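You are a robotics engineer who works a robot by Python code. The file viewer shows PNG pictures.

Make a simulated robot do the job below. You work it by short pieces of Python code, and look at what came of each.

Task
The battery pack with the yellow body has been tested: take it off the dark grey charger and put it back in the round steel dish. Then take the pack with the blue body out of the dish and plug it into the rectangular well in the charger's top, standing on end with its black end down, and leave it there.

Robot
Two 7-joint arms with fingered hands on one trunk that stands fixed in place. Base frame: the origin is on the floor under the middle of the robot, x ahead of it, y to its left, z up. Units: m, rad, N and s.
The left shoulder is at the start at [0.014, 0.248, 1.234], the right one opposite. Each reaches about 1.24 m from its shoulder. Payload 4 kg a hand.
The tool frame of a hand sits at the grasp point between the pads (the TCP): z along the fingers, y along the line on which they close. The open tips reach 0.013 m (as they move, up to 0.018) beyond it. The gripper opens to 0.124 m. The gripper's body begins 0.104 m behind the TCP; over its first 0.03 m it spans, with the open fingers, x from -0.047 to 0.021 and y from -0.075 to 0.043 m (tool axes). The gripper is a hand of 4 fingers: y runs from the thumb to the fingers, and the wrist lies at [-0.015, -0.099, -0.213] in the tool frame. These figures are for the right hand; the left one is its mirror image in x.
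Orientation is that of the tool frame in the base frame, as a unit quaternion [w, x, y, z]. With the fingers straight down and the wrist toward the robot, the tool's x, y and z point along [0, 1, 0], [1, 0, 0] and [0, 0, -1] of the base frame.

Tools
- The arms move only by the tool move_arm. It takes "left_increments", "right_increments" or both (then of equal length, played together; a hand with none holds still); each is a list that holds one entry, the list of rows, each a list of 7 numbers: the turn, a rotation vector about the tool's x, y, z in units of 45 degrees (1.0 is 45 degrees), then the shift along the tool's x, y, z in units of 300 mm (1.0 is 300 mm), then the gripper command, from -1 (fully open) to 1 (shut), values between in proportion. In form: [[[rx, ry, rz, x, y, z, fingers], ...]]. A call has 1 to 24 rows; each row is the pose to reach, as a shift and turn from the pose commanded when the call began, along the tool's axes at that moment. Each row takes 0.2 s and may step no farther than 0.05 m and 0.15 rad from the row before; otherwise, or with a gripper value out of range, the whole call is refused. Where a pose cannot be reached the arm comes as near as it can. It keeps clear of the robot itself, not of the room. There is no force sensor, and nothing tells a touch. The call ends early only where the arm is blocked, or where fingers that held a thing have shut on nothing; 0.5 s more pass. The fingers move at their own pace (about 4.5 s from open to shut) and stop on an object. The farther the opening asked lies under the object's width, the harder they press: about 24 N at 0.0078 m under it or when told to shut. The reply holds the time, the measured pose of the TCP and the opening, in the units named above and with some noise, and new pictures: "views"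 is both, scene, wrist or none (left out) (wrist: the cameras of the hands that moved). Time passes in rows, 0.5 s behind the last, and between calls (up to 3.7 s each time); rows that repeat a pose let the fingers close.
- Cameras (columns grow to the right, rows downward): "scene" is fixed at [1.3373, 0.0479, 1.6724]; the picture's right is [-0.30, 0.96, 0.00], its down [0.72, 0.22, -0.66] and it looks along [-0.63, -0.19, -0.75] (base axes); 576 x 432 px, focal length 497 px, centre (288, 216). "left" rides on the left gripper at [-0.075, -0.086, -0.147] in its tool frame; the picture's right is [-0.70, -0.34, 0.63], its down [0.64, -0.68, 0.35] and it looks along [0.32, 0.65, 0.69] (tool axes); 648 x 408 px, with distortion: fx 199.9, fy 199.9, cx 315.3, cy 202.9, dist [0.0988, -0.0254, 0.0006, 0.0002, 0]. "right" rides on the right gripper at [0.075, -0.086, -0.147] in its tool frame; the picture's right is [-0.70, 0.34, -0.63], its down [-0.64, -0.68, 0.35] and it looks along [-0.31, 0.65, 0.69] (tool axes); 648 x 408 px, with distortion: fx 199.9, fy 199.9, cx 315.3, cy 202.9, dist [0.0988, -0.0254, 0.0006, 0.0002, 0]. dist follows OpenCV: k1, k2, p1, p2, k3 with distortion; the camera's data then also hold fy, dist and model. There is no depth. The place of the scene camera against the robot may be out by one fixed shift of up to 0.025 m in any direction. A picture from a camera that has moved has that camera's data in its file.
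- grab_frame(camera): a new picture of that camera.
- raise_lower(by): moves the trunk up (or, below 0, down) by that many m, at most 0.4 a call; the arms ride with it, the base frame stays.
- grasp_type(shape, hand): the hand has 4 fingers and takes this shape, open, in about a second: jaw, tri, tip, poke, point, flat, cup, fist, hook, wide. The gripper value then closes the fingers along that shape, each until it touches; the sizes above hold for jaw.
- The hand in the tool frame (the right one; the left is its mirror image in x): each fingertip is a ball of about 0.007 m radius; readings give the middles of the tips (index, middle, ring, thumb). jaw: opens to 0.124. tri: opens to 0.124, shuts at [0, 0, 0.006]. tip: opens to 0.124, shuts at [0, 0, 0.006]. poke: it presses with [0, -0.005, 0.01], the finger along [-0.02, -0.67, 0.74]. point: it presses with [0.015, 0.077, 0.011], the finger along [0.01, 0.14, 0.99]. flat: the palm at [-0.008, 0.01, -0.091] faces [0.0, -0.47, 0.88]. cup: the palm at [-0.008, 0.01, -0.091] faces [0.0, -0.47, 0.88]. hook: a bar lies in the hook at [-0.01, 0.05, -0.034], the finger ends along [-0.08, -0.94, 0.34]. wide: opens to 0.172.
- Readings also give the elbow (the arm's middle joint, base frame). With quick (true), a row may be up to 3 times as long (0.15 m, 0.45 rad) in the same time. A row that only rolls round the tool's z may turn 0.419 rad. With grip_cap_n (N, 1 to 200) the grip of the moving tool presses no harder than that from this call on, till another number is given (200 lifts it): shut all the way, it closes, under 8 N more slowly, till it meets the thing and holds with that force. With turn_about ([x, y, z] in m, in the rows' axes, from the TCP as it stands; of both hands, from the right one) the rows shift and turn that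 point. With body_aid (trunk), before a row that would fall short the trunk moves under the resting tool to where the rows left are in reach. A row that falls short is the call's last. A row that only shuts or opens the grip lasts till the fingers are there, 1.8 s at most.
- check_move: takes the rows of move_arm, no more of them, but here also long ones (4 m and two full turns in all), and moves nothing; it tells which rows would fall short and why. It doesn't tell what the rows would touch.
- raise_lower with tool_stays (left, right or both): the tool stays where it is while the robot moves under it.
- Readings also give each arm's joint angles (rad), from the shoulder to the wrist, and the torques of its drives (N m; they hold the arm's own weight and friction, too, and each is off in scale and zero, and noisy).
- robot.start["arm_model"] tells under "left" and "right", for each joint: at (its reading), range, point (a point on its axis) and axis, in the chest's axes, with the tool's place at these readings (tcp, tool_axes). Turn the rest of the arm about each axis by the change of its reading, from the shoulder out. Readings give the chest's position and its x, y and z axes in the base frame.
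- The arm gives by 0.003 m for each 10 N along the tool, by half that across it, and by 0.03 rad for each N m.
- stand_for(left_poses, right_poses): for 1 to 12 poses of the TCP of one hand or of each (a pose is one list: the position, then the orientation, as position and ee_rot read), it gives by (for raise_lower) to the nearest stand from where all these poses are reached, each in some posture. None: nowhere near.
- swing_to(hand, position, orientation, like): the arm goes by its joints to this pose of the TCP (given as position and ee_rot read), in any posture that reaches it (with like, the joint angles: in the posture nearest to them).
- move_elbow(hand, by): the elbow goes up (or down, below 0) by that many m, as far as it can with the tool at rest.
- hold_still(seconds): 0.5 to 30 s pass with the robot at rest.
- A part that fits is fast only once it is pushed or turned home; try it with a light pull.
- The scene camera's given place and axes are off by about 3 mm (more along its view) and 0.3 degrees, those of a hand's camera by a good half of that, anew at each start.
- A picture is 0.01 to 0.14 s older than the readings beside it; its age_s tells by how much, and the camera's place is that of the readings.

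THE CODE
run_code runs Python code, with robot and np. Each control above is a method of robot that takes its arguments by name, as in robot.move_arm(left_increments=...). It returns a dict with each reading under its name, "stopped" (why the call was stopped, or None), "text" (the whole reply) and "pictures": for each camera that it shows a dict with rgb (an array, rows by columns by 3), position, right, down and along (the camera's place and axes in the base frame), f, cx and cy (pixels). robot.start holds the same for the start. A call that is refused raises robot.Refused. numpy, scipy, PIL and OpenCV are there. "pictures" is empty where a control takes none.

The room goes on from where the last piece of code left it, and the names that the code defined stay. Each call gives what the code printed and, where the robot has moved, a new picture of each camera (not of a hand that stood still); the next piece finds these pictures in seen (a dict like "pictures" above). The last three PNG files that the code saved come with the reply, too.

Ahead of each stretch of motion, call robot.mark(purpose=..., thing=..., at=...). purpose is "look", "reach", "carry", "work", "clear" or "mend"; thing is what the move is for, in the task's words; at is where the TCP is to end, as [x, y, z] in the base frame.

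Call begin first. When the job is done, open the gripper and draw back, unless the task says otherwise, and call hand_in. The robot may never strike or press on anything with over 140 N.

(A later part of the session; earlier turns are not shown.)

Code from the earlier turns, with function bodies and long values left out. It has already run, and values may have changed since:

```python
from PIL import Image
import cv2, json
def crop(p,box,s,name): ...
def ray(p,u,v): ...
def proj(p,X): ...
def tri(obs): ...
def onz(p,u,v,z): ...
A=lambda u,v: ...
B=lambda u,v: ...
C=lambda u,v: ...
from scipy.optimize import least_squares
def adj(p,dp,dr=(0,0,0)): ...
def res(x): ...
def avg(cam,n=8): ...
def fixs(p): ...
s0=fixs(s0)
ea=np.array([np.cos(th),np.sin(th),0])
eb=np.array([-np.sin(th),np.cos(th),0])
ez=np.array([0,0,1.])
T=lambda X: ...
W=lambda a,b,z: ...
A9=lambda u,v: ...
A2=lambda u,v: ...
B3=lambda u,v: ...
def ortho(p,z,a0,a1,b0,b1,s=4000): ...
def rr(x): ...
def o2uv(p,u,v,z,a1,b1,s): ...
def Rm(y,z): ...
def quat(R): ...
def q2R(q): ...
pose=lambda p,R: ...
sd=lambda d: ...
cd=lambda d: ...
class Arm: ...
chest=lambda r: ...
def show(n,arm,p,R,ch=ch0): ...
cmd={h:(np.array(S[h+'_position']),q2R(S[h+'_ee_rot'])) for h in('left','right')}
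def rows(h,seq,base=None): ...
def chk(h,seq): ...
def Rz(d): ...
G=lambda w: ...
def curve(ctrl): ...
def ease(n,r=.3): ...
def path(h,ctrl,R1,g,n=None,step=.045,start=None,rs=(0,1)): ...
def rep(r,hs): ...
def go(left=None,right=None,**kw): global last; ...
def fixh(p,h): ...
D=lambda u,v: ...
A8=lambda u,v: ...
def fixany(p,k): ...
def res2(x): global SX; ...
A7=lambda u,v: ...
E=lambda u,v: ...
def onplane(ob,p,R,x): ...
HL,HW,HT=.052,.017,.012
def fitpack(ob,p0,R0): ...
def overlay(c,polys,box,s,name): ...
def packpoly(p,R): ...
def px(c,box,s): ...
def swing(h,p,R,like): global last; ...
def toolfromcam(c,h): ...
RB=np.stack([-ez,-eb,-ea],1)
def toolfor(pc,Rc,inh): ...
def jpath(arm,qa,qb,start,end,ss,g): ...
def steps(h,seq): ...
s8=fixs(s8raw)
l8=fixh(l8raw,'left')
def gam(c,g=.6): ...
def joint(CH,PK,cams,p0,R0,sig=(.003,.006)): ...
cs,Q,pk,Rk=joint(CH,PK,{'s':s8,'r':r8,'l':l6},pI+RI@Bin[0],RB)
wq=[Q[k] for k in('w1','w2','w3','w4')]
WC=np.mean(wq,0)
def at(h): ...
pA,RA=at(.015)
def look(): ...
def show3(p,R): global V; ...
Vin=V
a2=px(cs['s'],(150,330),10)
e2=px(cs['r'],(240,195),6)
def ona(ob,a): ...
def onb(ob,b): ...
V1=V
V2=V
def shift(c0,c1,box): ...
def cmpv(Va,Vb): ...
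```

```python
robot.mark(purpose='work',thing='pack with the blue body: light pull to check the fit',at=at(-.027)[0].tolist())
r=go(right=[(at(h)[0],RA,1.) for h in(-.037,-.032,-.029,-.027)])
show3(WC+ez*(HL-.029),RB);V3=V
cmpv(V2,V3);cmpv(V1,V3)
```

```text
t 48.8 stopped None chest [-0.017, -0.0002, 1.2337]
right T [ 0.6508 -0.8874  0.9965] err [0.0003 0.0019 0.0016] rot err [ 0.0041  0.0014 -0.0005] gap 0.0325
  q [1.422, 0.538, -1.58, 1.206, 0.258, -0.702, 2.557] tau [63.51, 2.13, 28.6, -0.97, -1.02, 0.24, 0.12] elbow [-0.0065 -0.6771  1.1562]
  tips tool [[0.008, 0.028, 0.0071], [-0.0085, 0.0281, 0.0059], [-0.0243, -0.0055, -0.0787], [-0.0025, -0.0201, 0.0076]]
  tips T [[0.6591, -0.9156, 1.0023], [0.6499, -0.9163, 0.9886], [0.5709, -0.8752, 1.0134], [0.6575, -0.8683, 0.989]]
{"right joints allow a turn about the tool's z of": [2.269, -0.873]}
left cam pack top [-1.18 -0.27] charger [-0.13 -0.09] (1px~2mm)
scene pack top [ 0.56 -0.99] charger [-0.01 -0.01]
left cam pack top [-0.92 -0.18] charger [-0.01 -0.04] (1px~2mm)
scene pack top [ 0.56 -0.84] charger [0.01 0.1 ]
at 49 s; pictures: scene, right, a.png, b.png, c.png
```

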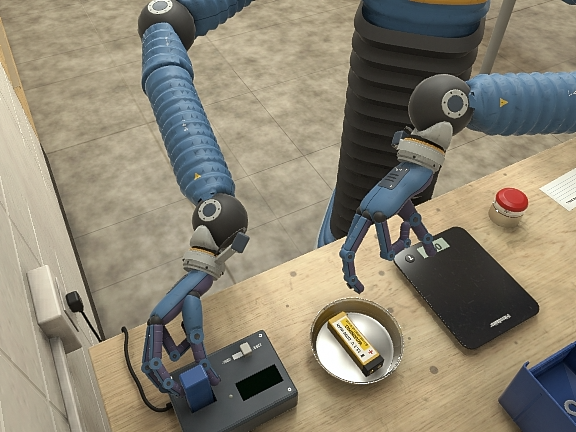

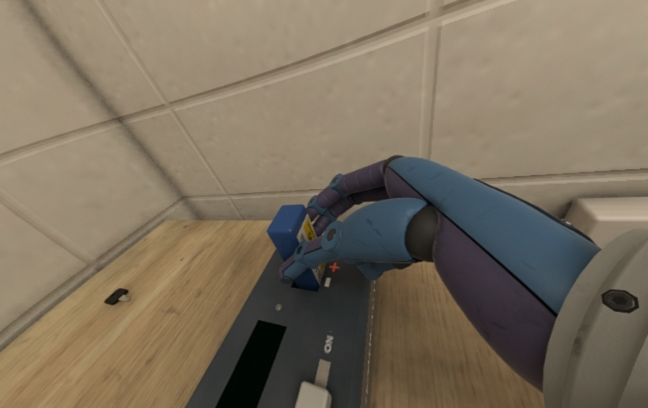

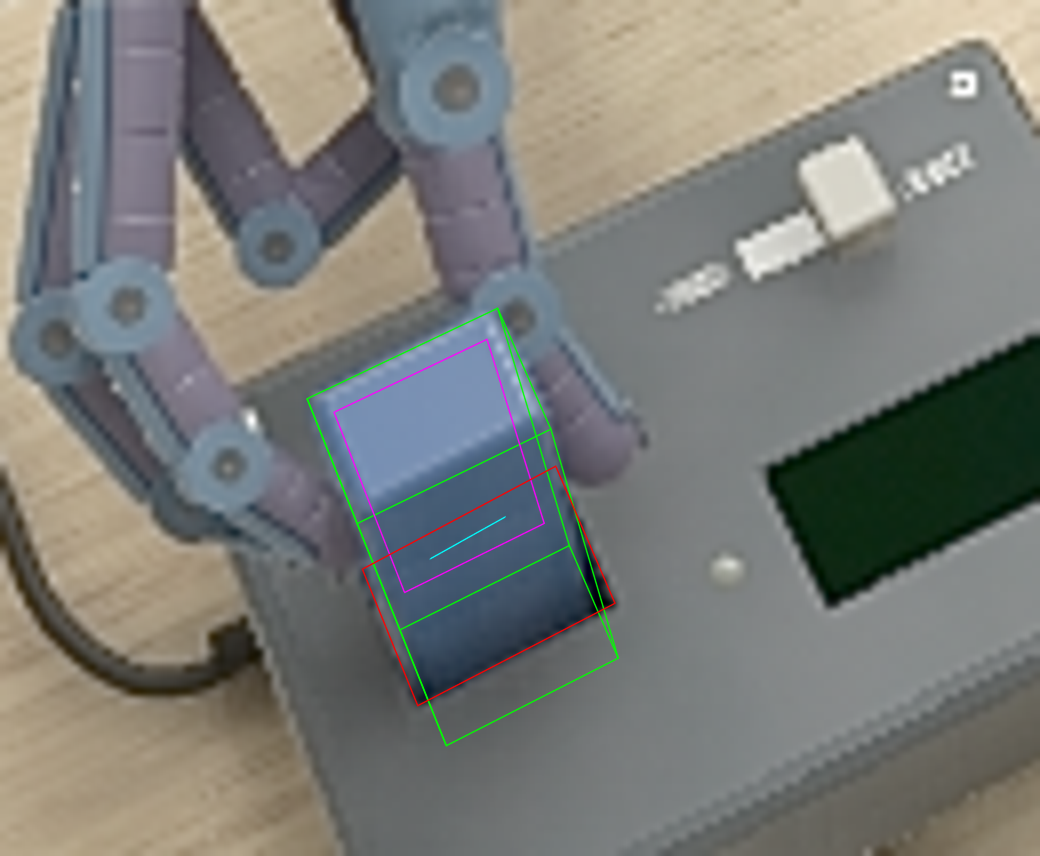

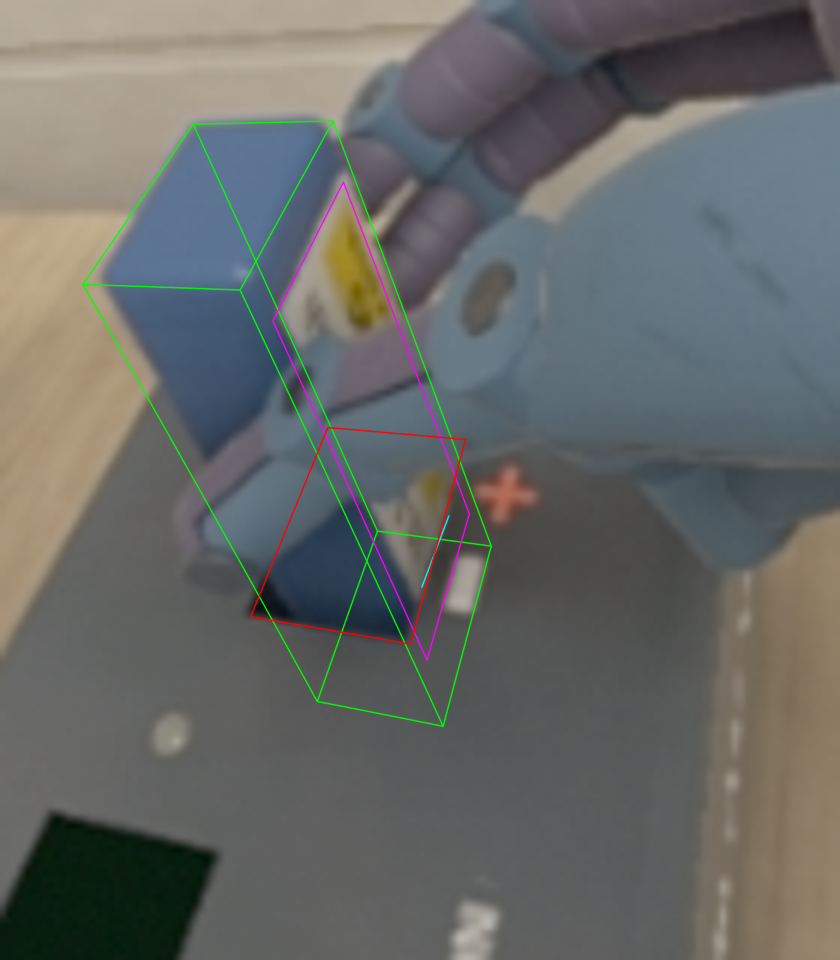

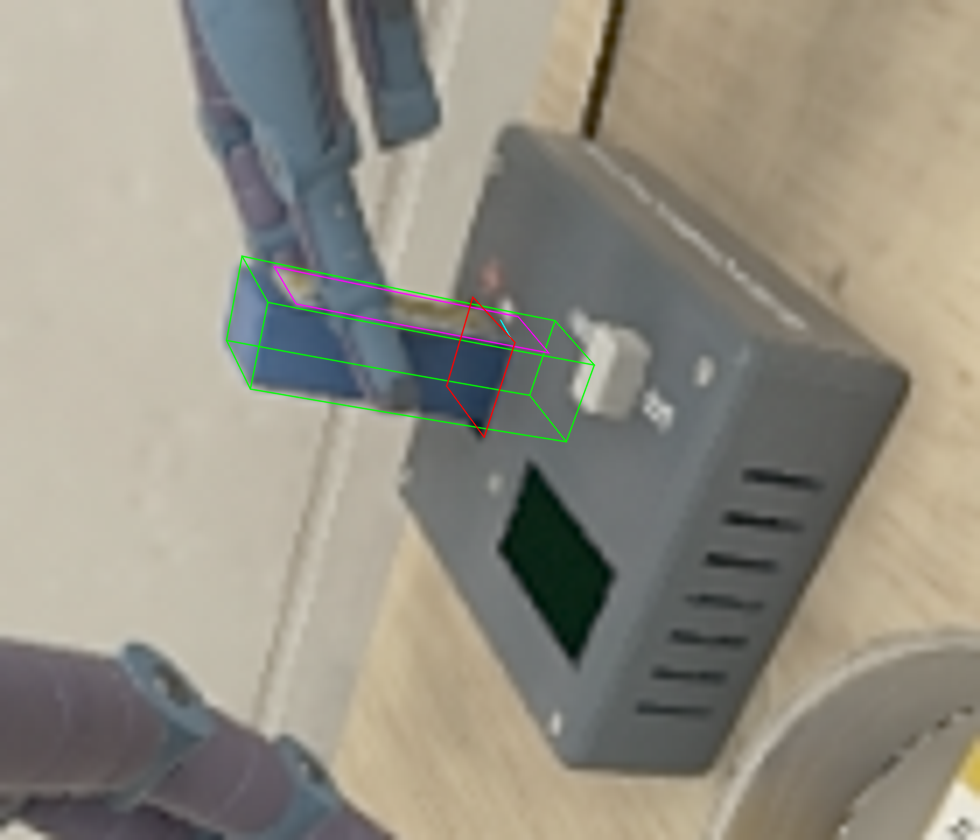

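```python
top8=pk-Rk[:,0]*(HL-.004)
def box_at(c,X,w,h):
    u,v=proj(c,X)[0];return (int(u-w),int(v-h),int(u+w),int(v+h))
def track(c0,c1,box,guess):
    g=lambda c:cv2.GaussianBlur(np.asarray(c['rgb'],np.float32).mean(2),(0,0),.7)
    t=g(c0)[box[1]:box[3],box[0]:box[2]];Wm=np.array([[1,0,box[0]+guess[0]],[0,1,box[1]+guess[1]]],np.float32)
    cc,Wm=cv2.findTransformECC(t,g(c1),Wm,cv2.MOTION_TRANSLATION,(3,100,1e-6),None,1)
    return Wm[:,2]-box[:2]
edge8=pk-Rk[:,0]*HL+Rk[:,1]*.016
for n,Vv,h in(('in',Vin,-.012),('V1',V1,-.03),('V2',V2,-.03),('V3',V3,-.028)):
    gs=proj(l8,edge8+ez*(h-.043))[0]-proj(l8,edge8)[0]
    d_=track(l8,Vv[2],box_at(l8,edge8,5,7),gs)-shift(l8,Vv[2],(330,135,352,170))
    f=least_squares(lambda x:proj(l8,edge8+W(x[0],-.002,x[1]))[0]-proj(l8,edge8)[0]-d_,[0,h-.043]).x
    print(n,'da',f[0].round(4),'bottom',(f[1]+.043).round(4))
g=robot.grab_frame(camera='right');print([k for k in g])
ims=[]
for Vv in(Vin,V1,V2,V3):
    crop(gam(Vv[1]),(255,195,350,325),5,'t.png');ims.append(np.array(Image.open('t.png')))
Image.fromarray(np.hstack(ims)).save('a.png')
crop(gam(V3[0]),(160,345,250,425),12,'b.png');crop(gam(V3[1]),(245,195,355,345),7,'c.png')
```

```text
in da -0.0036 bottom -0.0111
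V1 da -0.0048 bottom -0.0296
V2 da -0.0044 bottom -0.0297
V3 da -0.0033 bottom -0.027
['stopped', 'text', 'taken', 'pictures']
at 51 s; pictures: a.png, b.png, c.png
```

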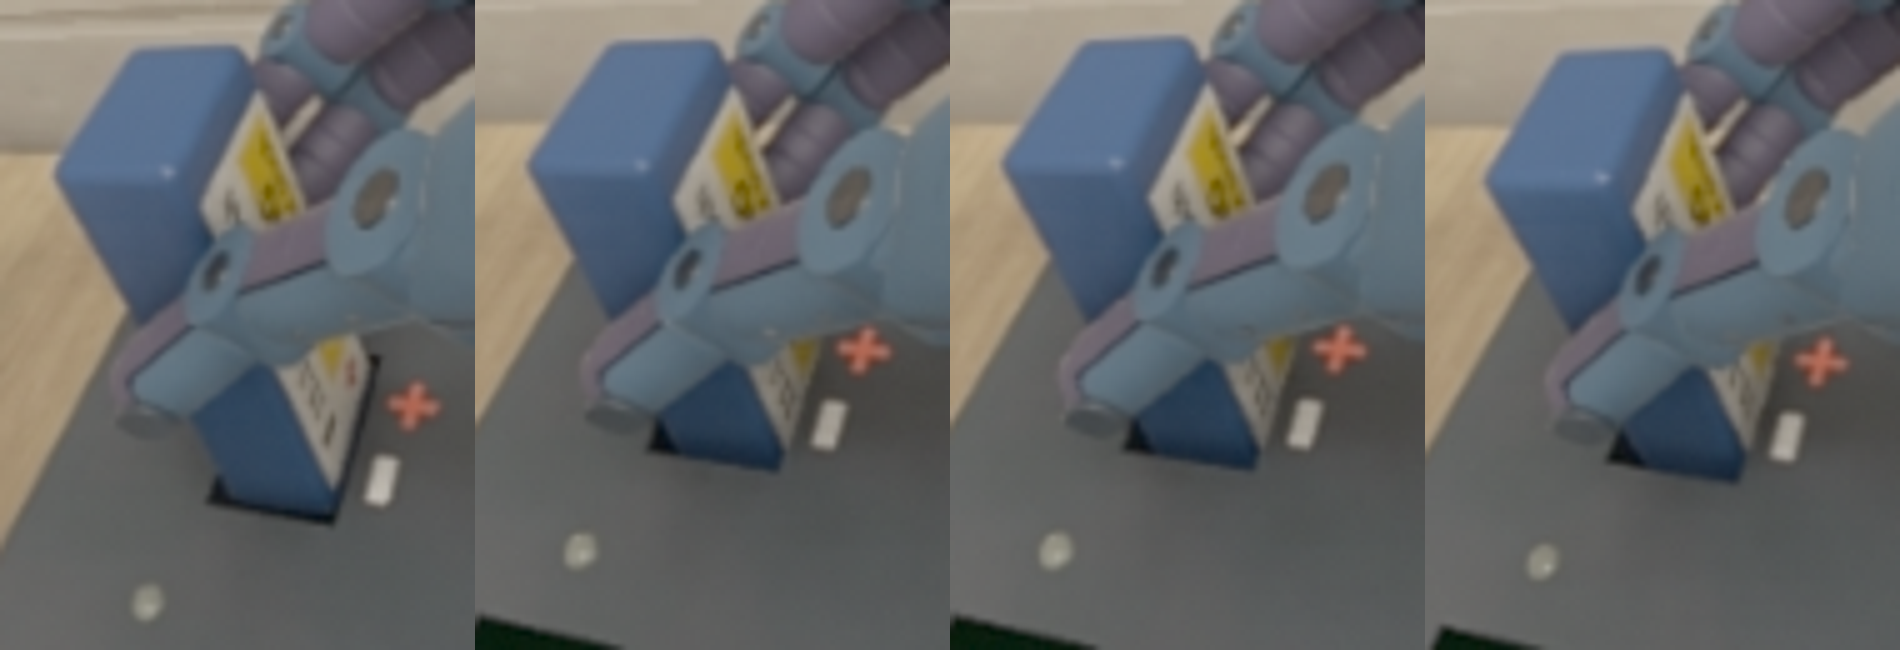

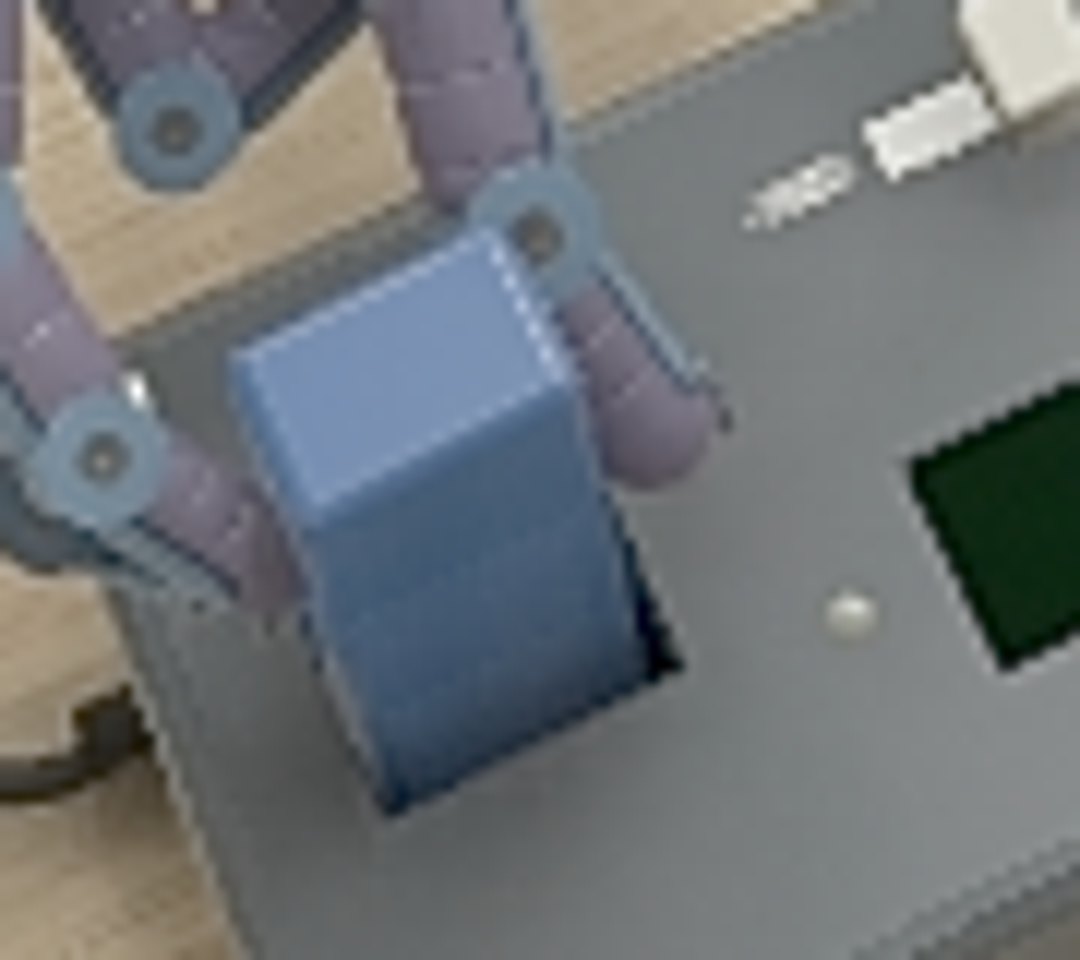

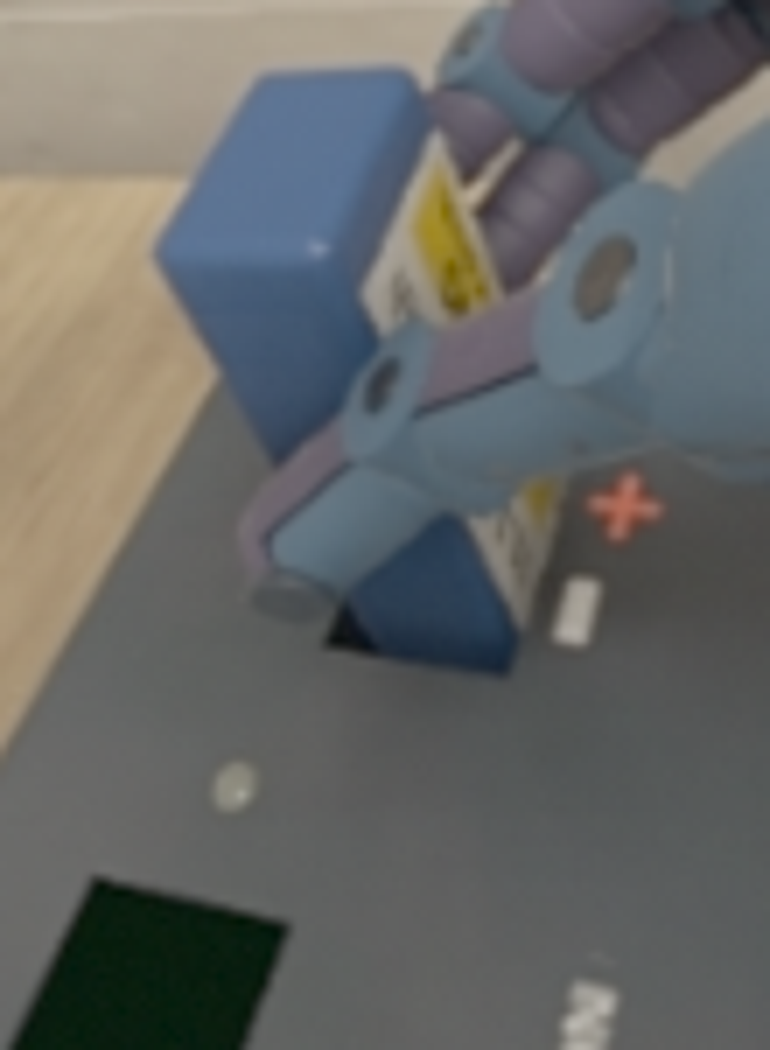

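```python
robot.mark(purpose='work',thing='pack with the blue body: lift clear to press it home again',at=at(.006)[0].tolist())
r=go(right=[(at(h)[0]+eb*.001,RA,1.) for h in(-.023,-.015,-.006,.002,.006)])
V4=look()
crop(gam(V4[0]),(150,330,260,432),10,'a.png');crop(gam(V4[1]),(240,195,400,408),6,'b.png');crop(gam(V4[2]),(255,75,400,190),9,'c.png')
```

```text
t 52.9 stopped None chest [-0.0166, -0.0006, 1.2327]
right T [ 0.6498 -0.8884  1.0272] err [-0.0007 -0.0001 -0.0007] rot err [0.0004 0.0001 0.0005] gap 0.0327
  q [1.466, 0.548, -1.588, 1.229, 0.312, -0.719, 2.524] tau [64.95, 2.93, 27.77, -0.73, -0.81, 0.38, -0.11] elbow [-0.0121 -0.6793  1.1749]
  tips tool [[0.008, 0.028, 0.0071], [-0.0094, 0.0274, 0.0059], [-0.0243, -0.0055, -0.0787], [-0.0005, -0.0209, 0.008]]
  tips T [[0.6581, -0.9166, 1.0331], [0.6485, -0.9166, 1.0185], [0.5699, -0.8762, 1.0439], [0.6579, -0.8684, 1.0211]]
{"right joints allow a turn about the tool's z of": [2.094, -0.873]}
at 53 s; pictures: scene, right, a.png, b.png, c.png
```

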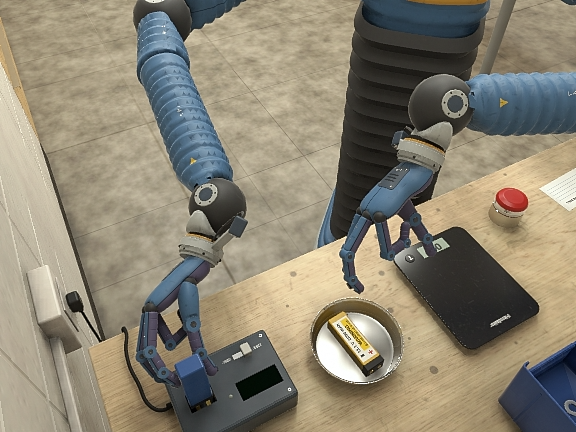

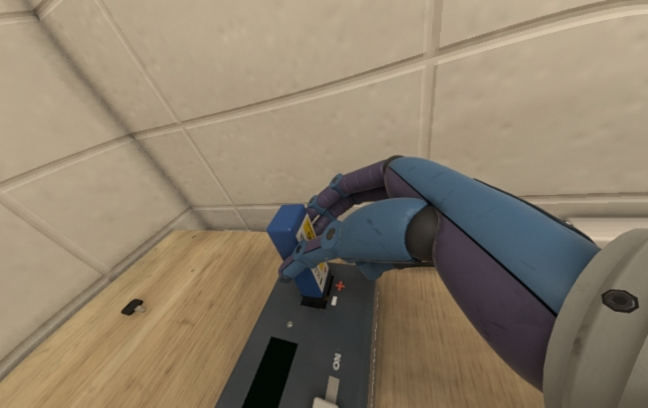

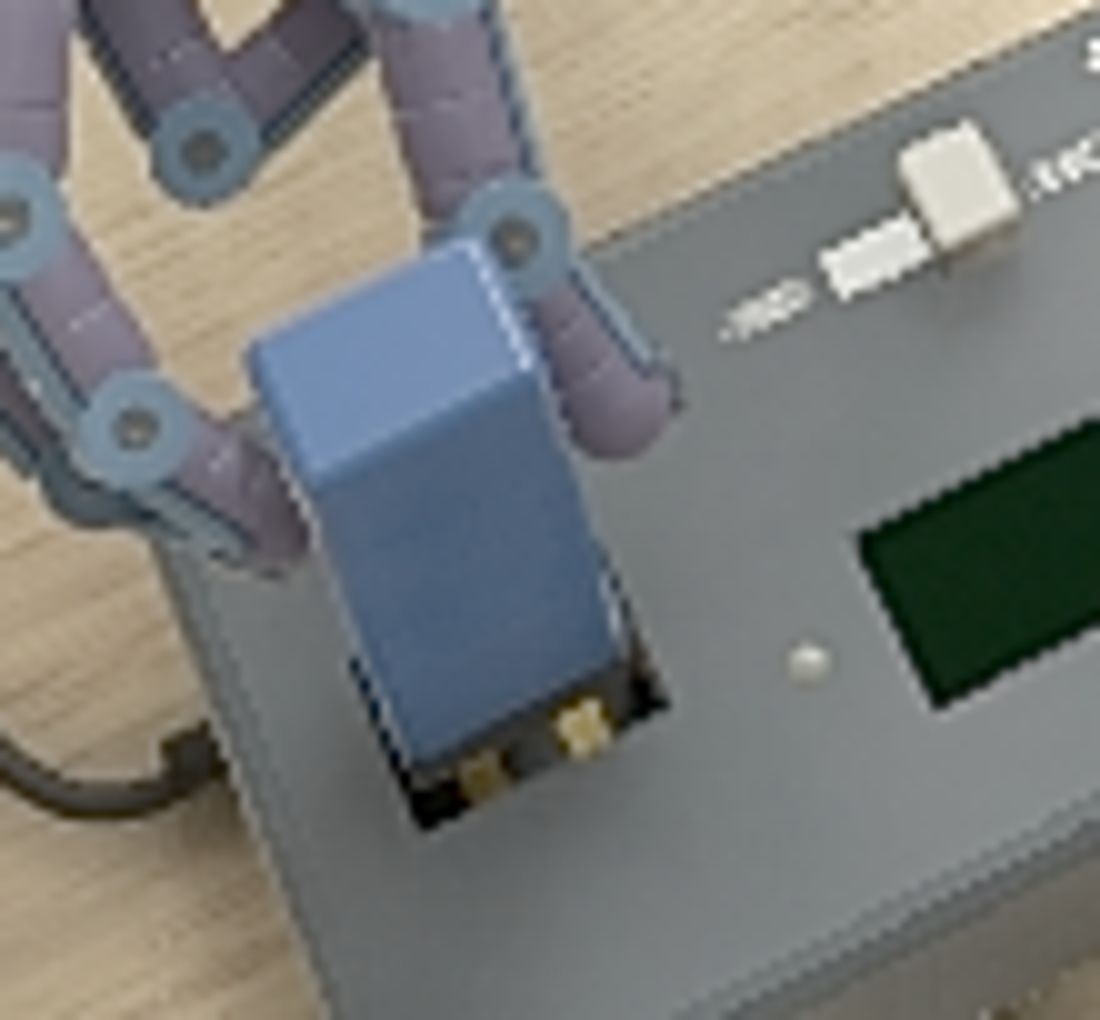

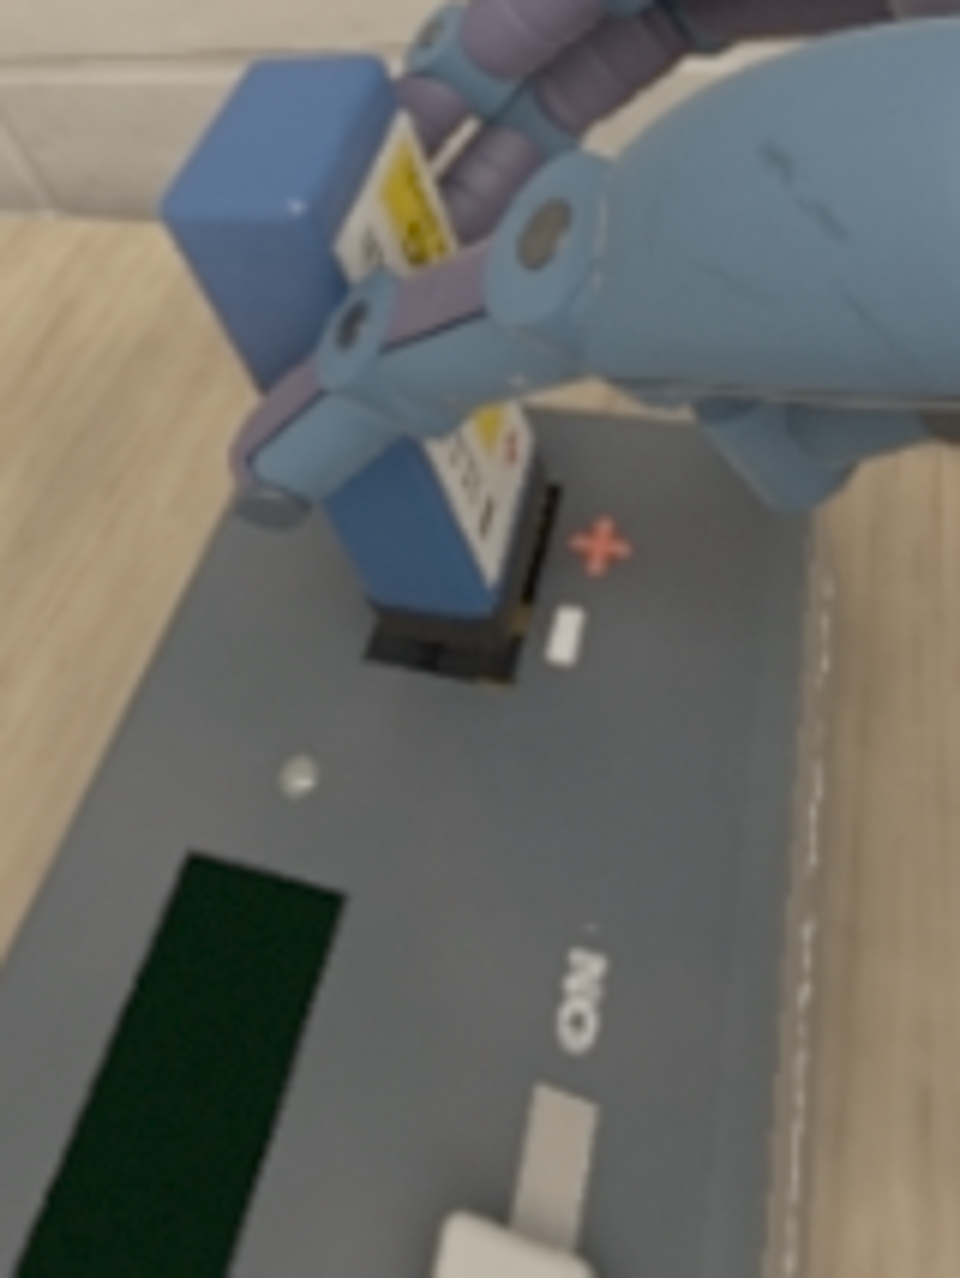

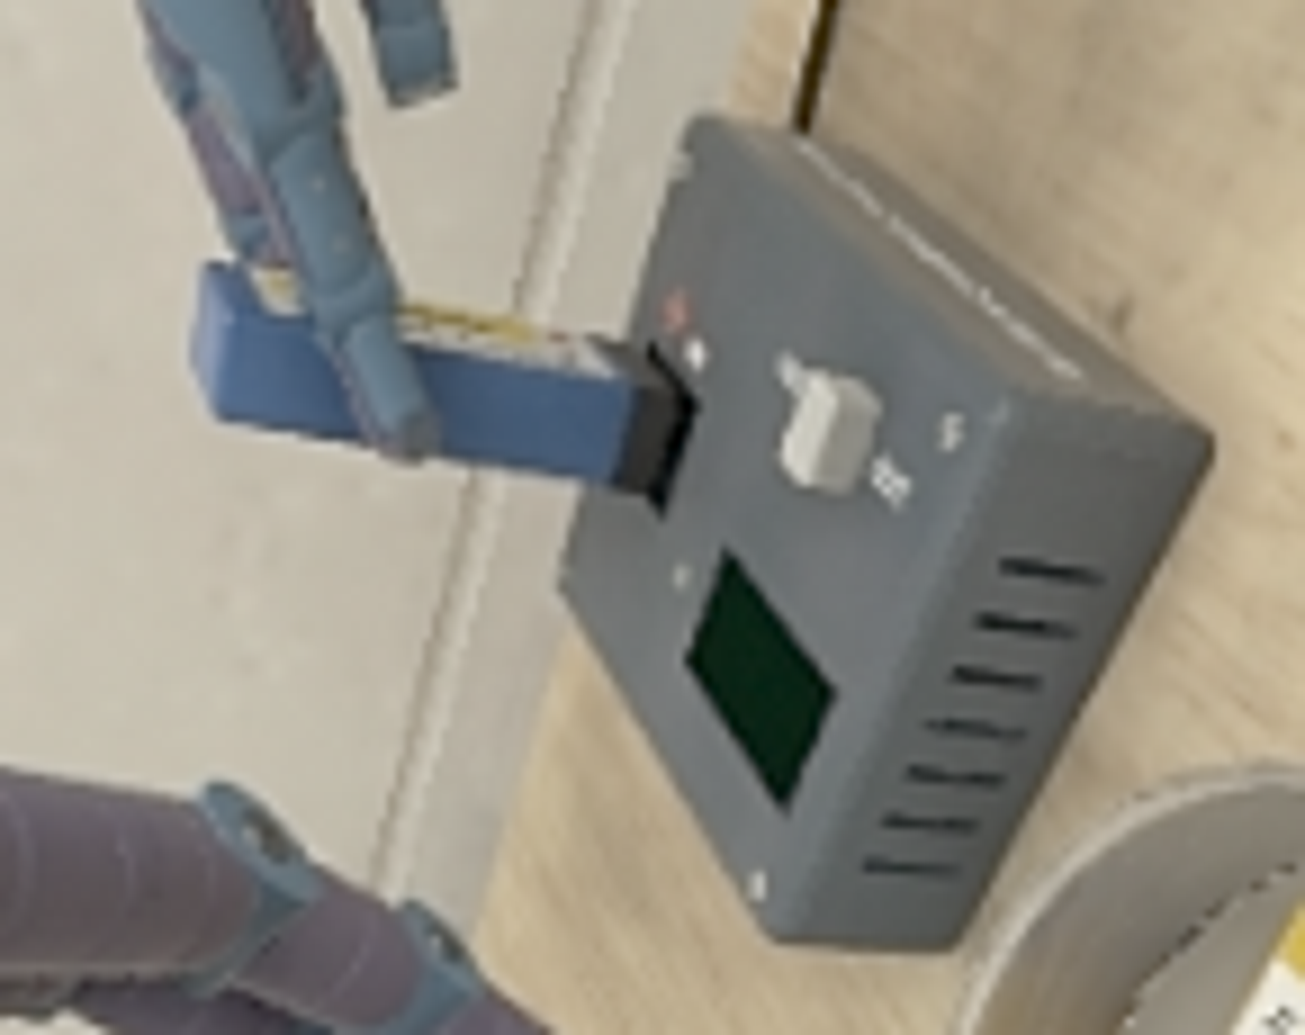

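```python
off=W(.0005,.0003,0)
robot.mark(purpose='work',thing='pack with the blue body: press it home in the well',at=(at(-.042)[0]+off).tolist())
r=go(right=[(at(h)[0]+off,RA,1.) for h in(.003,-.002,-.008,-.015,-.021,-.025,-.027)])
V5=look()
def inhand(Vv):
    print('in hand: top',shift(V4[1],Vv[1],(268,206,304,236)),'label',shift(V4[1],Vv[1],(298,218,312,236)),'thumb',shift(V4[1],Vv[1],(290,244,330,262)))
def depth(Vv,h):
    gs=proj(l8,edge8+ez*(h-.043))[0]-proj(l8,edge8)[0]
    d_=track(l8,Vv[2],box_at(l8,edge8,5,7),gs)-shift(l8,Vv[2],(330,135,352,170))
    f=least_squares(lambda x:proj(l8,edge8+W(x[0],-.002,x[1]))[0]-proj(l8,edge8)[0]-d_,[0,h-.043]).x
    print('da',f[0].round(4),'bottom',(f[1]+.043).round(4))
for n,Vv,h in(('in',Vin,-.012),('V1',V1,-.03),('V2',V2,-.03),('V3',V3,-.028),('V5',V5,-.027)):
    print(n);inhand(Vv);depth(Vv,h)
crop(gam(V5[0]),(160,345,250,425),10,'b.png');crop(gam(V5[1]),(245,195,355,345),6,'c.png')
```

```text
t 55.2 stopped None chest [-0.0166, -0.0006, 1.2329]
right T [ 0.652  -0.8888  0.9942] err [ 0.001   0.0002 -0.0007] rot err [0.0004 0.0001 0.0005] gap 0.033
  q [1.424, 0.538, -1.583, 1.206, 0.257, -0.702, 2.56] tau [63.8, 1.87, 28.23, -0.18, -0.99, 0.27, 0.16] elbow [-0.0098 -0.6753  1.1556]
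  tips tool [[0.008, 0.028, 0.0071], [-0.0077, 0.0265, 0.0059], [-0.0243, -0.0055, -0.0787], [0.0012, -0.0188, 0.0079]]
  tips T [[0.6603, -0.917, 1.0001], [0.6516, -0.916, 0.9869], [0.5721, -0.8765, 1.0109], [0.6607, -0.8708, 0.9898]]
{"right joints allow a turn about the tool's z of": [2.269, -0.873]}
in
in hand: top [-0.69 -0.14] label [-0.44 -0.35] thumb [-0.82  0.28]
da -0.0036 bottom -0.0111
V1
in hand: top [-0.75 -1.42] label [-0.59 -1.4 ] thumb [-1.51 -0.31]
da -0.0048 bottom -0.0296
V2
in hand: top [-0.76 -1.82] label [-0.64 -1.77] thumb [-0.87 -0.75]
da -0.0044 bottom -0.0297
V3
in hand: top [0.59 0.68] label [0.52 0.38] thumb [0.77 0.62]
da -0.0033 bottom -0.027
V5
in hand: top [-0.57 -1.03] label [-0.53 -0.91] thumb [-1.16 -0.71]
da -0.0031 bottom -0.0275
at 56 s; pictures: scene, right, b.png, c.png
```

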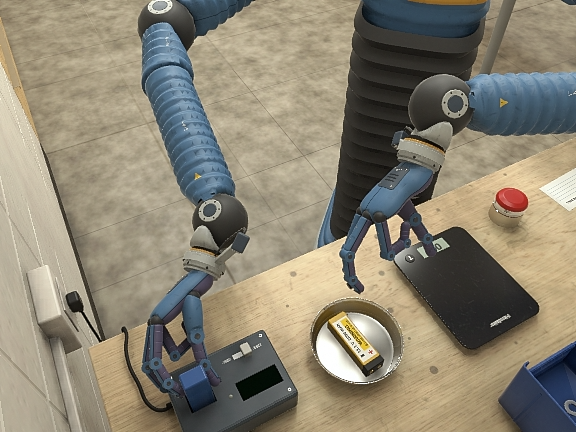

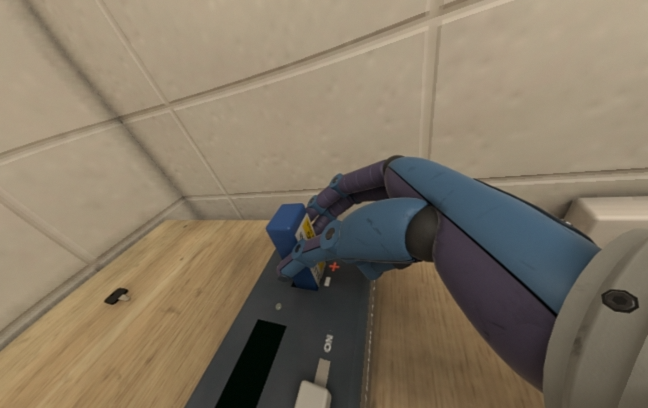

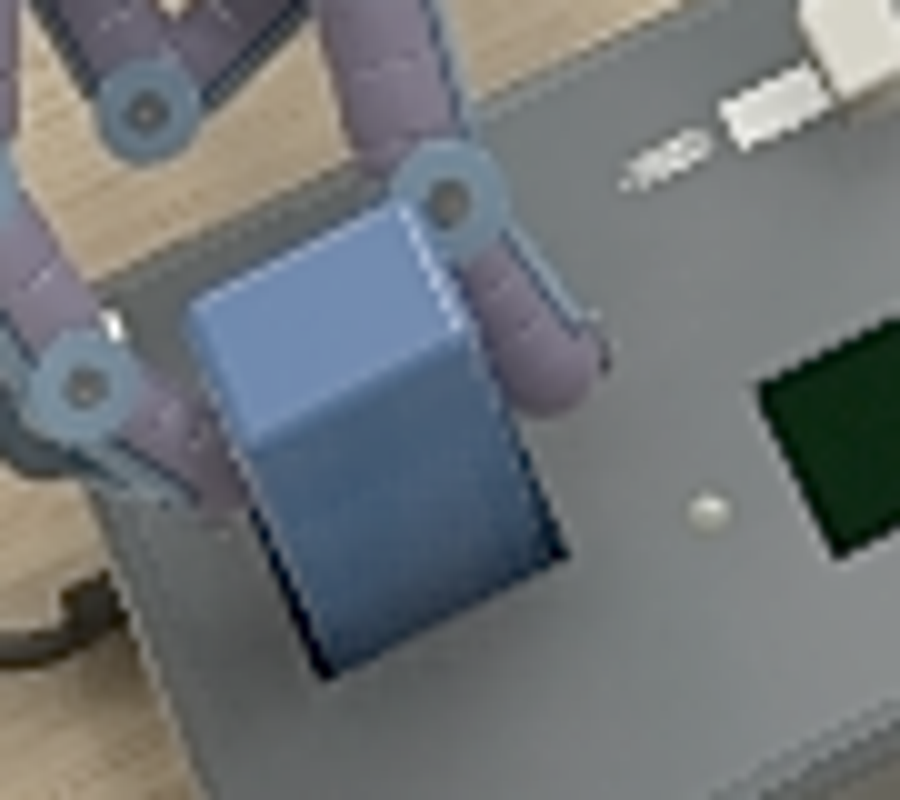

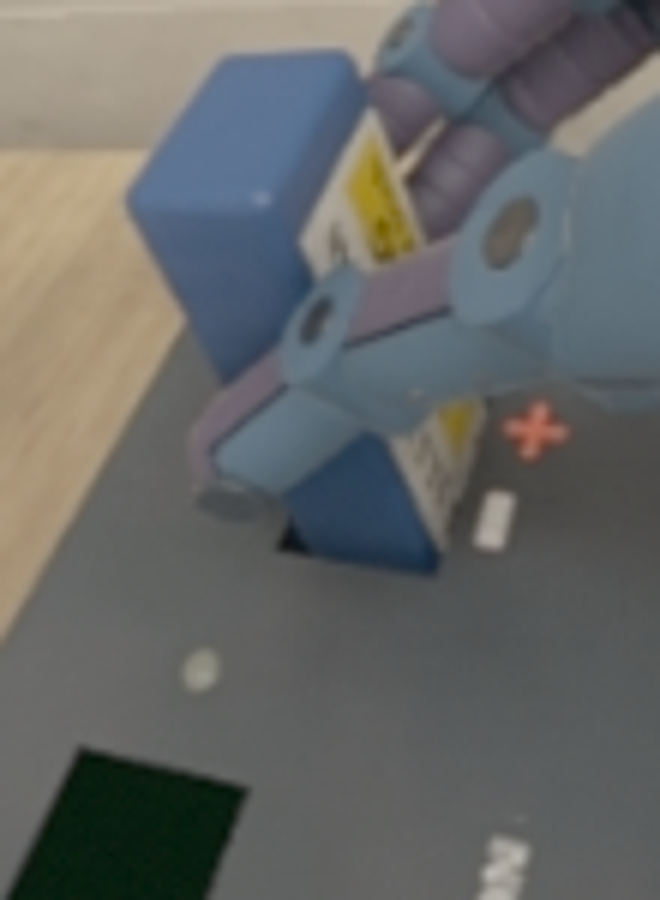

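```python
r=go(right=[(at(h)[0]+off,RA,1.) for h in(-.030,-.034,-.038,-.042,-.045,-.046)])
V6=look();inhand(V6);depth(V6,-.03)
robot.mark(purpose='work',thing='pack with the blue body: light pull to check the fit',at=(at(-.0295)[0]+off).tolist())
r=go(right=[(at(h)[0]+off,RA,1.) for h in(-.041,-.036,-.032,-.030,-.0295)])
V7=look();inhand(V7);depth(V7,-.03);cmpv(V6,V7)
crop(gam(V7[0]),(160,345,250,425),10,'b.png');crop(gam(V7[1]),(245,195,355,345),6,'c.png')
```

```text
t 59.3 stopped None chest [-0.0218, 0.0004, 1.233]
right T [ 0.6492 -0.8888  0.9883] err [-0.0019  0.0002  0.0124] rot err [-0.013  -0.0078  0.001 ] gap 0.0327
  q [1.414, 0.534, -1.588, 1.196, 0.22, -0.689, 2.59] tau [32.1, 2.42, 6.95, -2.49, 1.96, -0.67, -1.12] elbow [-0.0093 -0.6751  1.1504]
  tips tool [[0.0105, 0.0292, 0.0061], [-0.0081, 0.0278, 0.0062], [-0.0243, -0.0055, -0.0787], [0.004, -0.0183, 0.0076]]
  tips T [[0.6577, -0.9178, 0.9974], [0.6488, -0.9175, 0.981], [0.5692, -0.8763, 1.0042], [0.659, -0.8712, 0.9863]]
{"right joints allow a turn about the tool's z of": [2.443, -0.873]}
Traceback (most recent call last):
  File "code35", line 2, in <module>
    V6=look();inhand(V6);depth(V6,-.03)
              ~~~~~~^^^^
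  File "code34", line 6, in inhand
    print('in hand: top',shift(V4[1],Vv[1],(268,206,304,236)),'label',shift(V4[1],Vv[1],(298,218,312,236)),'thumb',shift(V4[1],Vv[1],(290,244,330,262)))
                                                                      ~~~~~^^^^^^^^^^^^^^^^^^^^^^^^^^^^^^^
  File "code30", line 7, in shift
    cc,Wm=cv2.findTransformECC(t,g(c1),Wm,cv2.MOTION_TRANSLATION,(3,100,1e-6),None,1)
          ~~~~~~~~~~~~~~~~~~~~^^^^^^^^^^^^^^^^^^^^^^^^^^^^^^^^^^^^^^^^^^^^^^^^^^^^^^^
cv2.error: OpenCV(4.12.0) /io/opencv/modules/video/src/ecc.cpp:589: error: (-7:Iterations do not converge) The algorithm stopped before its convergence. The correlation is going to be minimized. Images may be uncorrelated or non-overlapped in function 'findTransformECC'
at 60 s; pictures: scene, right
```

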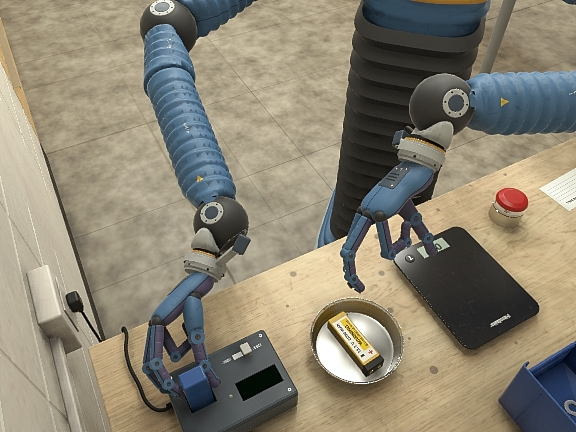

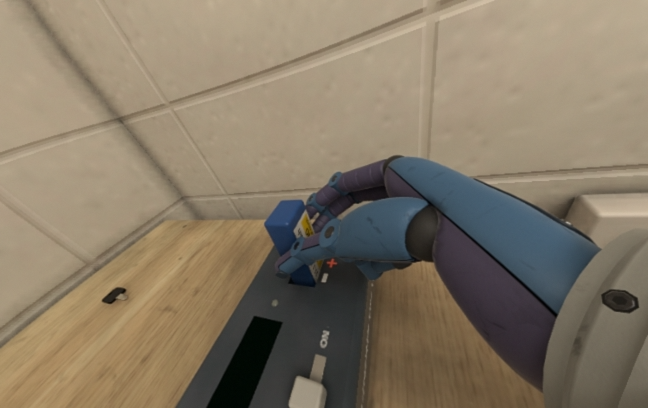

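```python
def inhand(Vv):
    for n,b in(('top',(268,206,304,236)),('thumb',(290,244,330,262))):
        try:print(' in hand',n,shift(V4[1],Vv[1],b))
        except Exception:print(n,'no track')
inhand(V6);depth(V6,-.03)
robot.mark(purpose='work',thing='pack with the blue body: light pull to check the fit',at=(at(-.030)[0]+off).tolist())
r=go(right=[(at(h)[0]+off,RA,1.) for h in(-.041,-.036,-.032,-.0305,-.030)])
V7=look();inhand(V7);depth(V7,-.03);cmpv(V6,V7)
crop(gam(V7[0]),(160,345,250,425),10,'b.png');crop(gam(V7[1]),(245,195,355,345),6,'c.png')
```

```text
in hand top [-2.02 -4.81]
thumb no track
da -0.0048 bottom -0.0298
t 61.2 stopped None chest [-0.0177, -0.0008, 1.2315]
right T [ 0.6502 -0.8903  0.9922] err [-0.0009 -0.0013  0.0003] rot err [-0.0011  0.0007 -0.0005] gap 0.0336
  q [1.422, 0.538, -1.583, 1.203, 0.255, -0.698, 2.564] tau [64.36, 2.06, 27.51, -1.27, -0.78, 0.11, 0.1] elbow [-0.007  -0.6732  1.1542]
  tips tool [[0.0082, 0.0297, 0.006], [-0.0098, 0.027, 0.0052], [-0.0243, -0.0055, -0.0787], [0.0016, -0.0178, 0.009]]
  tips T [[0.6575, -0.9201, 0.999], [0.6481, -0.9181, 0.9835], [0.5703, -0.878, 1.0089], [0.66, -0.8735, 0.9876]]
{"right joints allow a turn about the tool's z of": [2.269, -0.873]}
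 in hand top [-0.19 -2.48]
 in hand thumb [-0.77 -1.62]
da -0.0038 bottom -0.0291
left cam pack top [-0.43  0.14] charger [-0.01  0.11] (1px~2mm)
scene pack top [-0.9   1.16] charger [-0.01 -0.01]
at 62 s; pictures: scene, b.png, c.png
```

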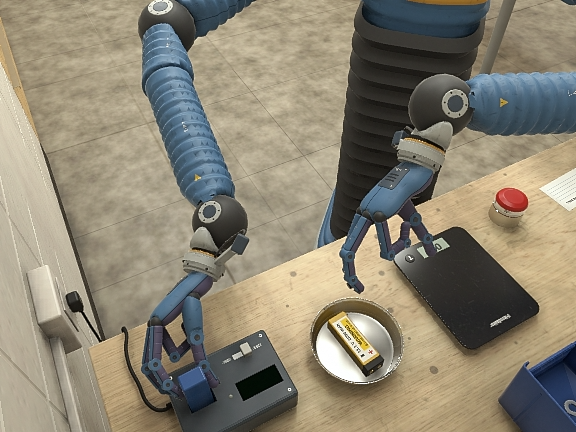

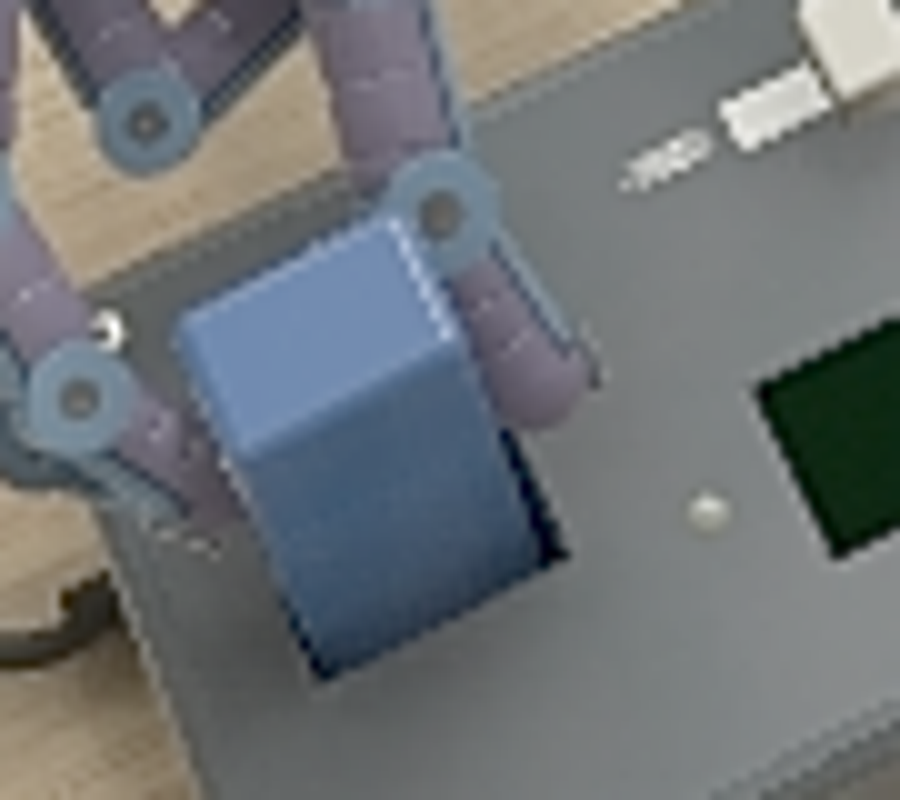

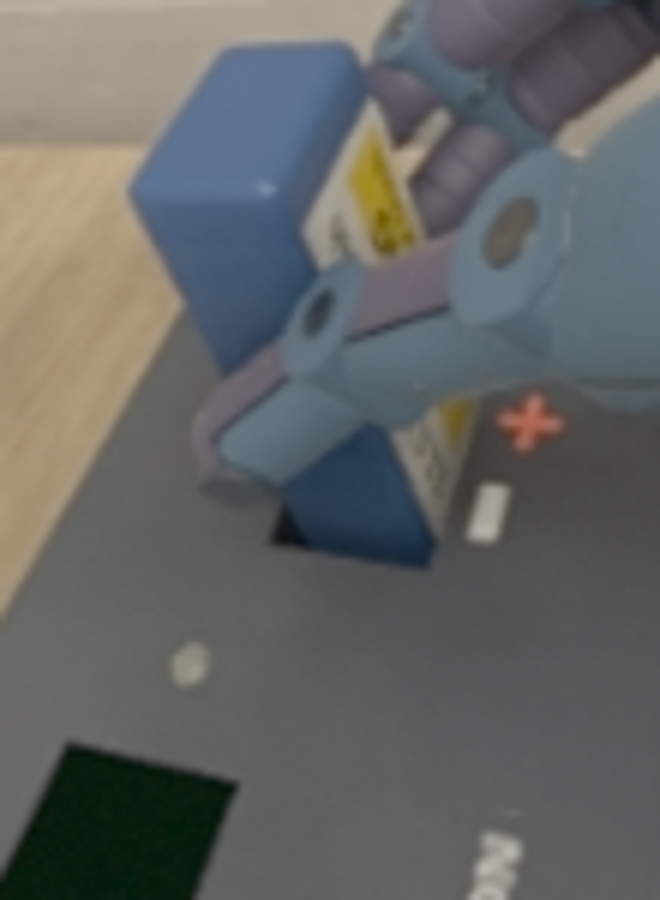

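```python
p0=cmd['right'][0];pe=W(.535,-.865,1.11)
robot.mark(purpose='clear',thing='pack with the blue body',at=pe.tolist())
p1=p0-ez*.001
seq=[(p1,RA,-1.)]*6+path('right',[p1-RA[:,2]*.06,pe],RA,-1.,n=9,start=(p1,RA))
if 'every row' in chk('right',seq)['text']:
    r=go(right=seq)
    V8=look();depth(V8,-.03);cmpv(V6,V8)
    crop(V8[0],(150,280,420,432),5,'a.png');crop(gam(V8[1]),(180,170,400,340),6,'b.png')
    d_=np.abs(V8[0]['rgb']-s0['rgb']).max(2)
    Image.fromarray(np.hstack([V8[0]['rgb'],np.repeat(np.clip(d_*3,0,255)[...,None],3,2)]).astype(np.uint8)).save('c.png')
```

```text
right every row is in reach
right fingertips at the last pose, as now bent (base frame): [[1.016, -0.248, 1.117], [1.01, -0.254, 1.102], [0.924, -0.281, 1.127], [0.985, -0.215, 1.105]]
t 65.3 stopped None chest [-0.0184, -0.0014, 1.2337]
right T [ 0.5358 -0.8645  1.1085] err [ 0.0008  0.0005 -0.0015] rot err [0.0004 0.0001 0.0005] gap 0.1198
  q [1.555, 0.796, -1.588, 1.587, 0.391, -0.846, 2.492] tau [54.67, 1.13, 28.52, -0.2, -0.6, 0.27, -0.18] elbow [-0.1343 -0.7049  1.2207]
  tips tool [[0.009, 0.069, 0.0055], [-0.0088, 0.0698, 0.005], [-0.0235, -0.0106, -0.0673], [0.0001, -0.0686, 0.001]]
  tips T [[0.5405, -0.9333, 1.1196], [0.5313, -0.9348, 1.1044], [0.4666, -0.8483, 1.1199], [0.5412, -0.7964, 1.1022]]
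{"right joints allow a turn about the tool's z of": [1.571, -1.222]}
da -0.0037 bottom -0.0296
left cam pack top [-0.46  0.66] charger [-0.15  0.5 ] (1px~2mm)
scene pack top [ 0.72 -0.14] charger [ 0.05 -0.01]
at 66 s; pictures: scene, right, a.png, b.png, c.png
```

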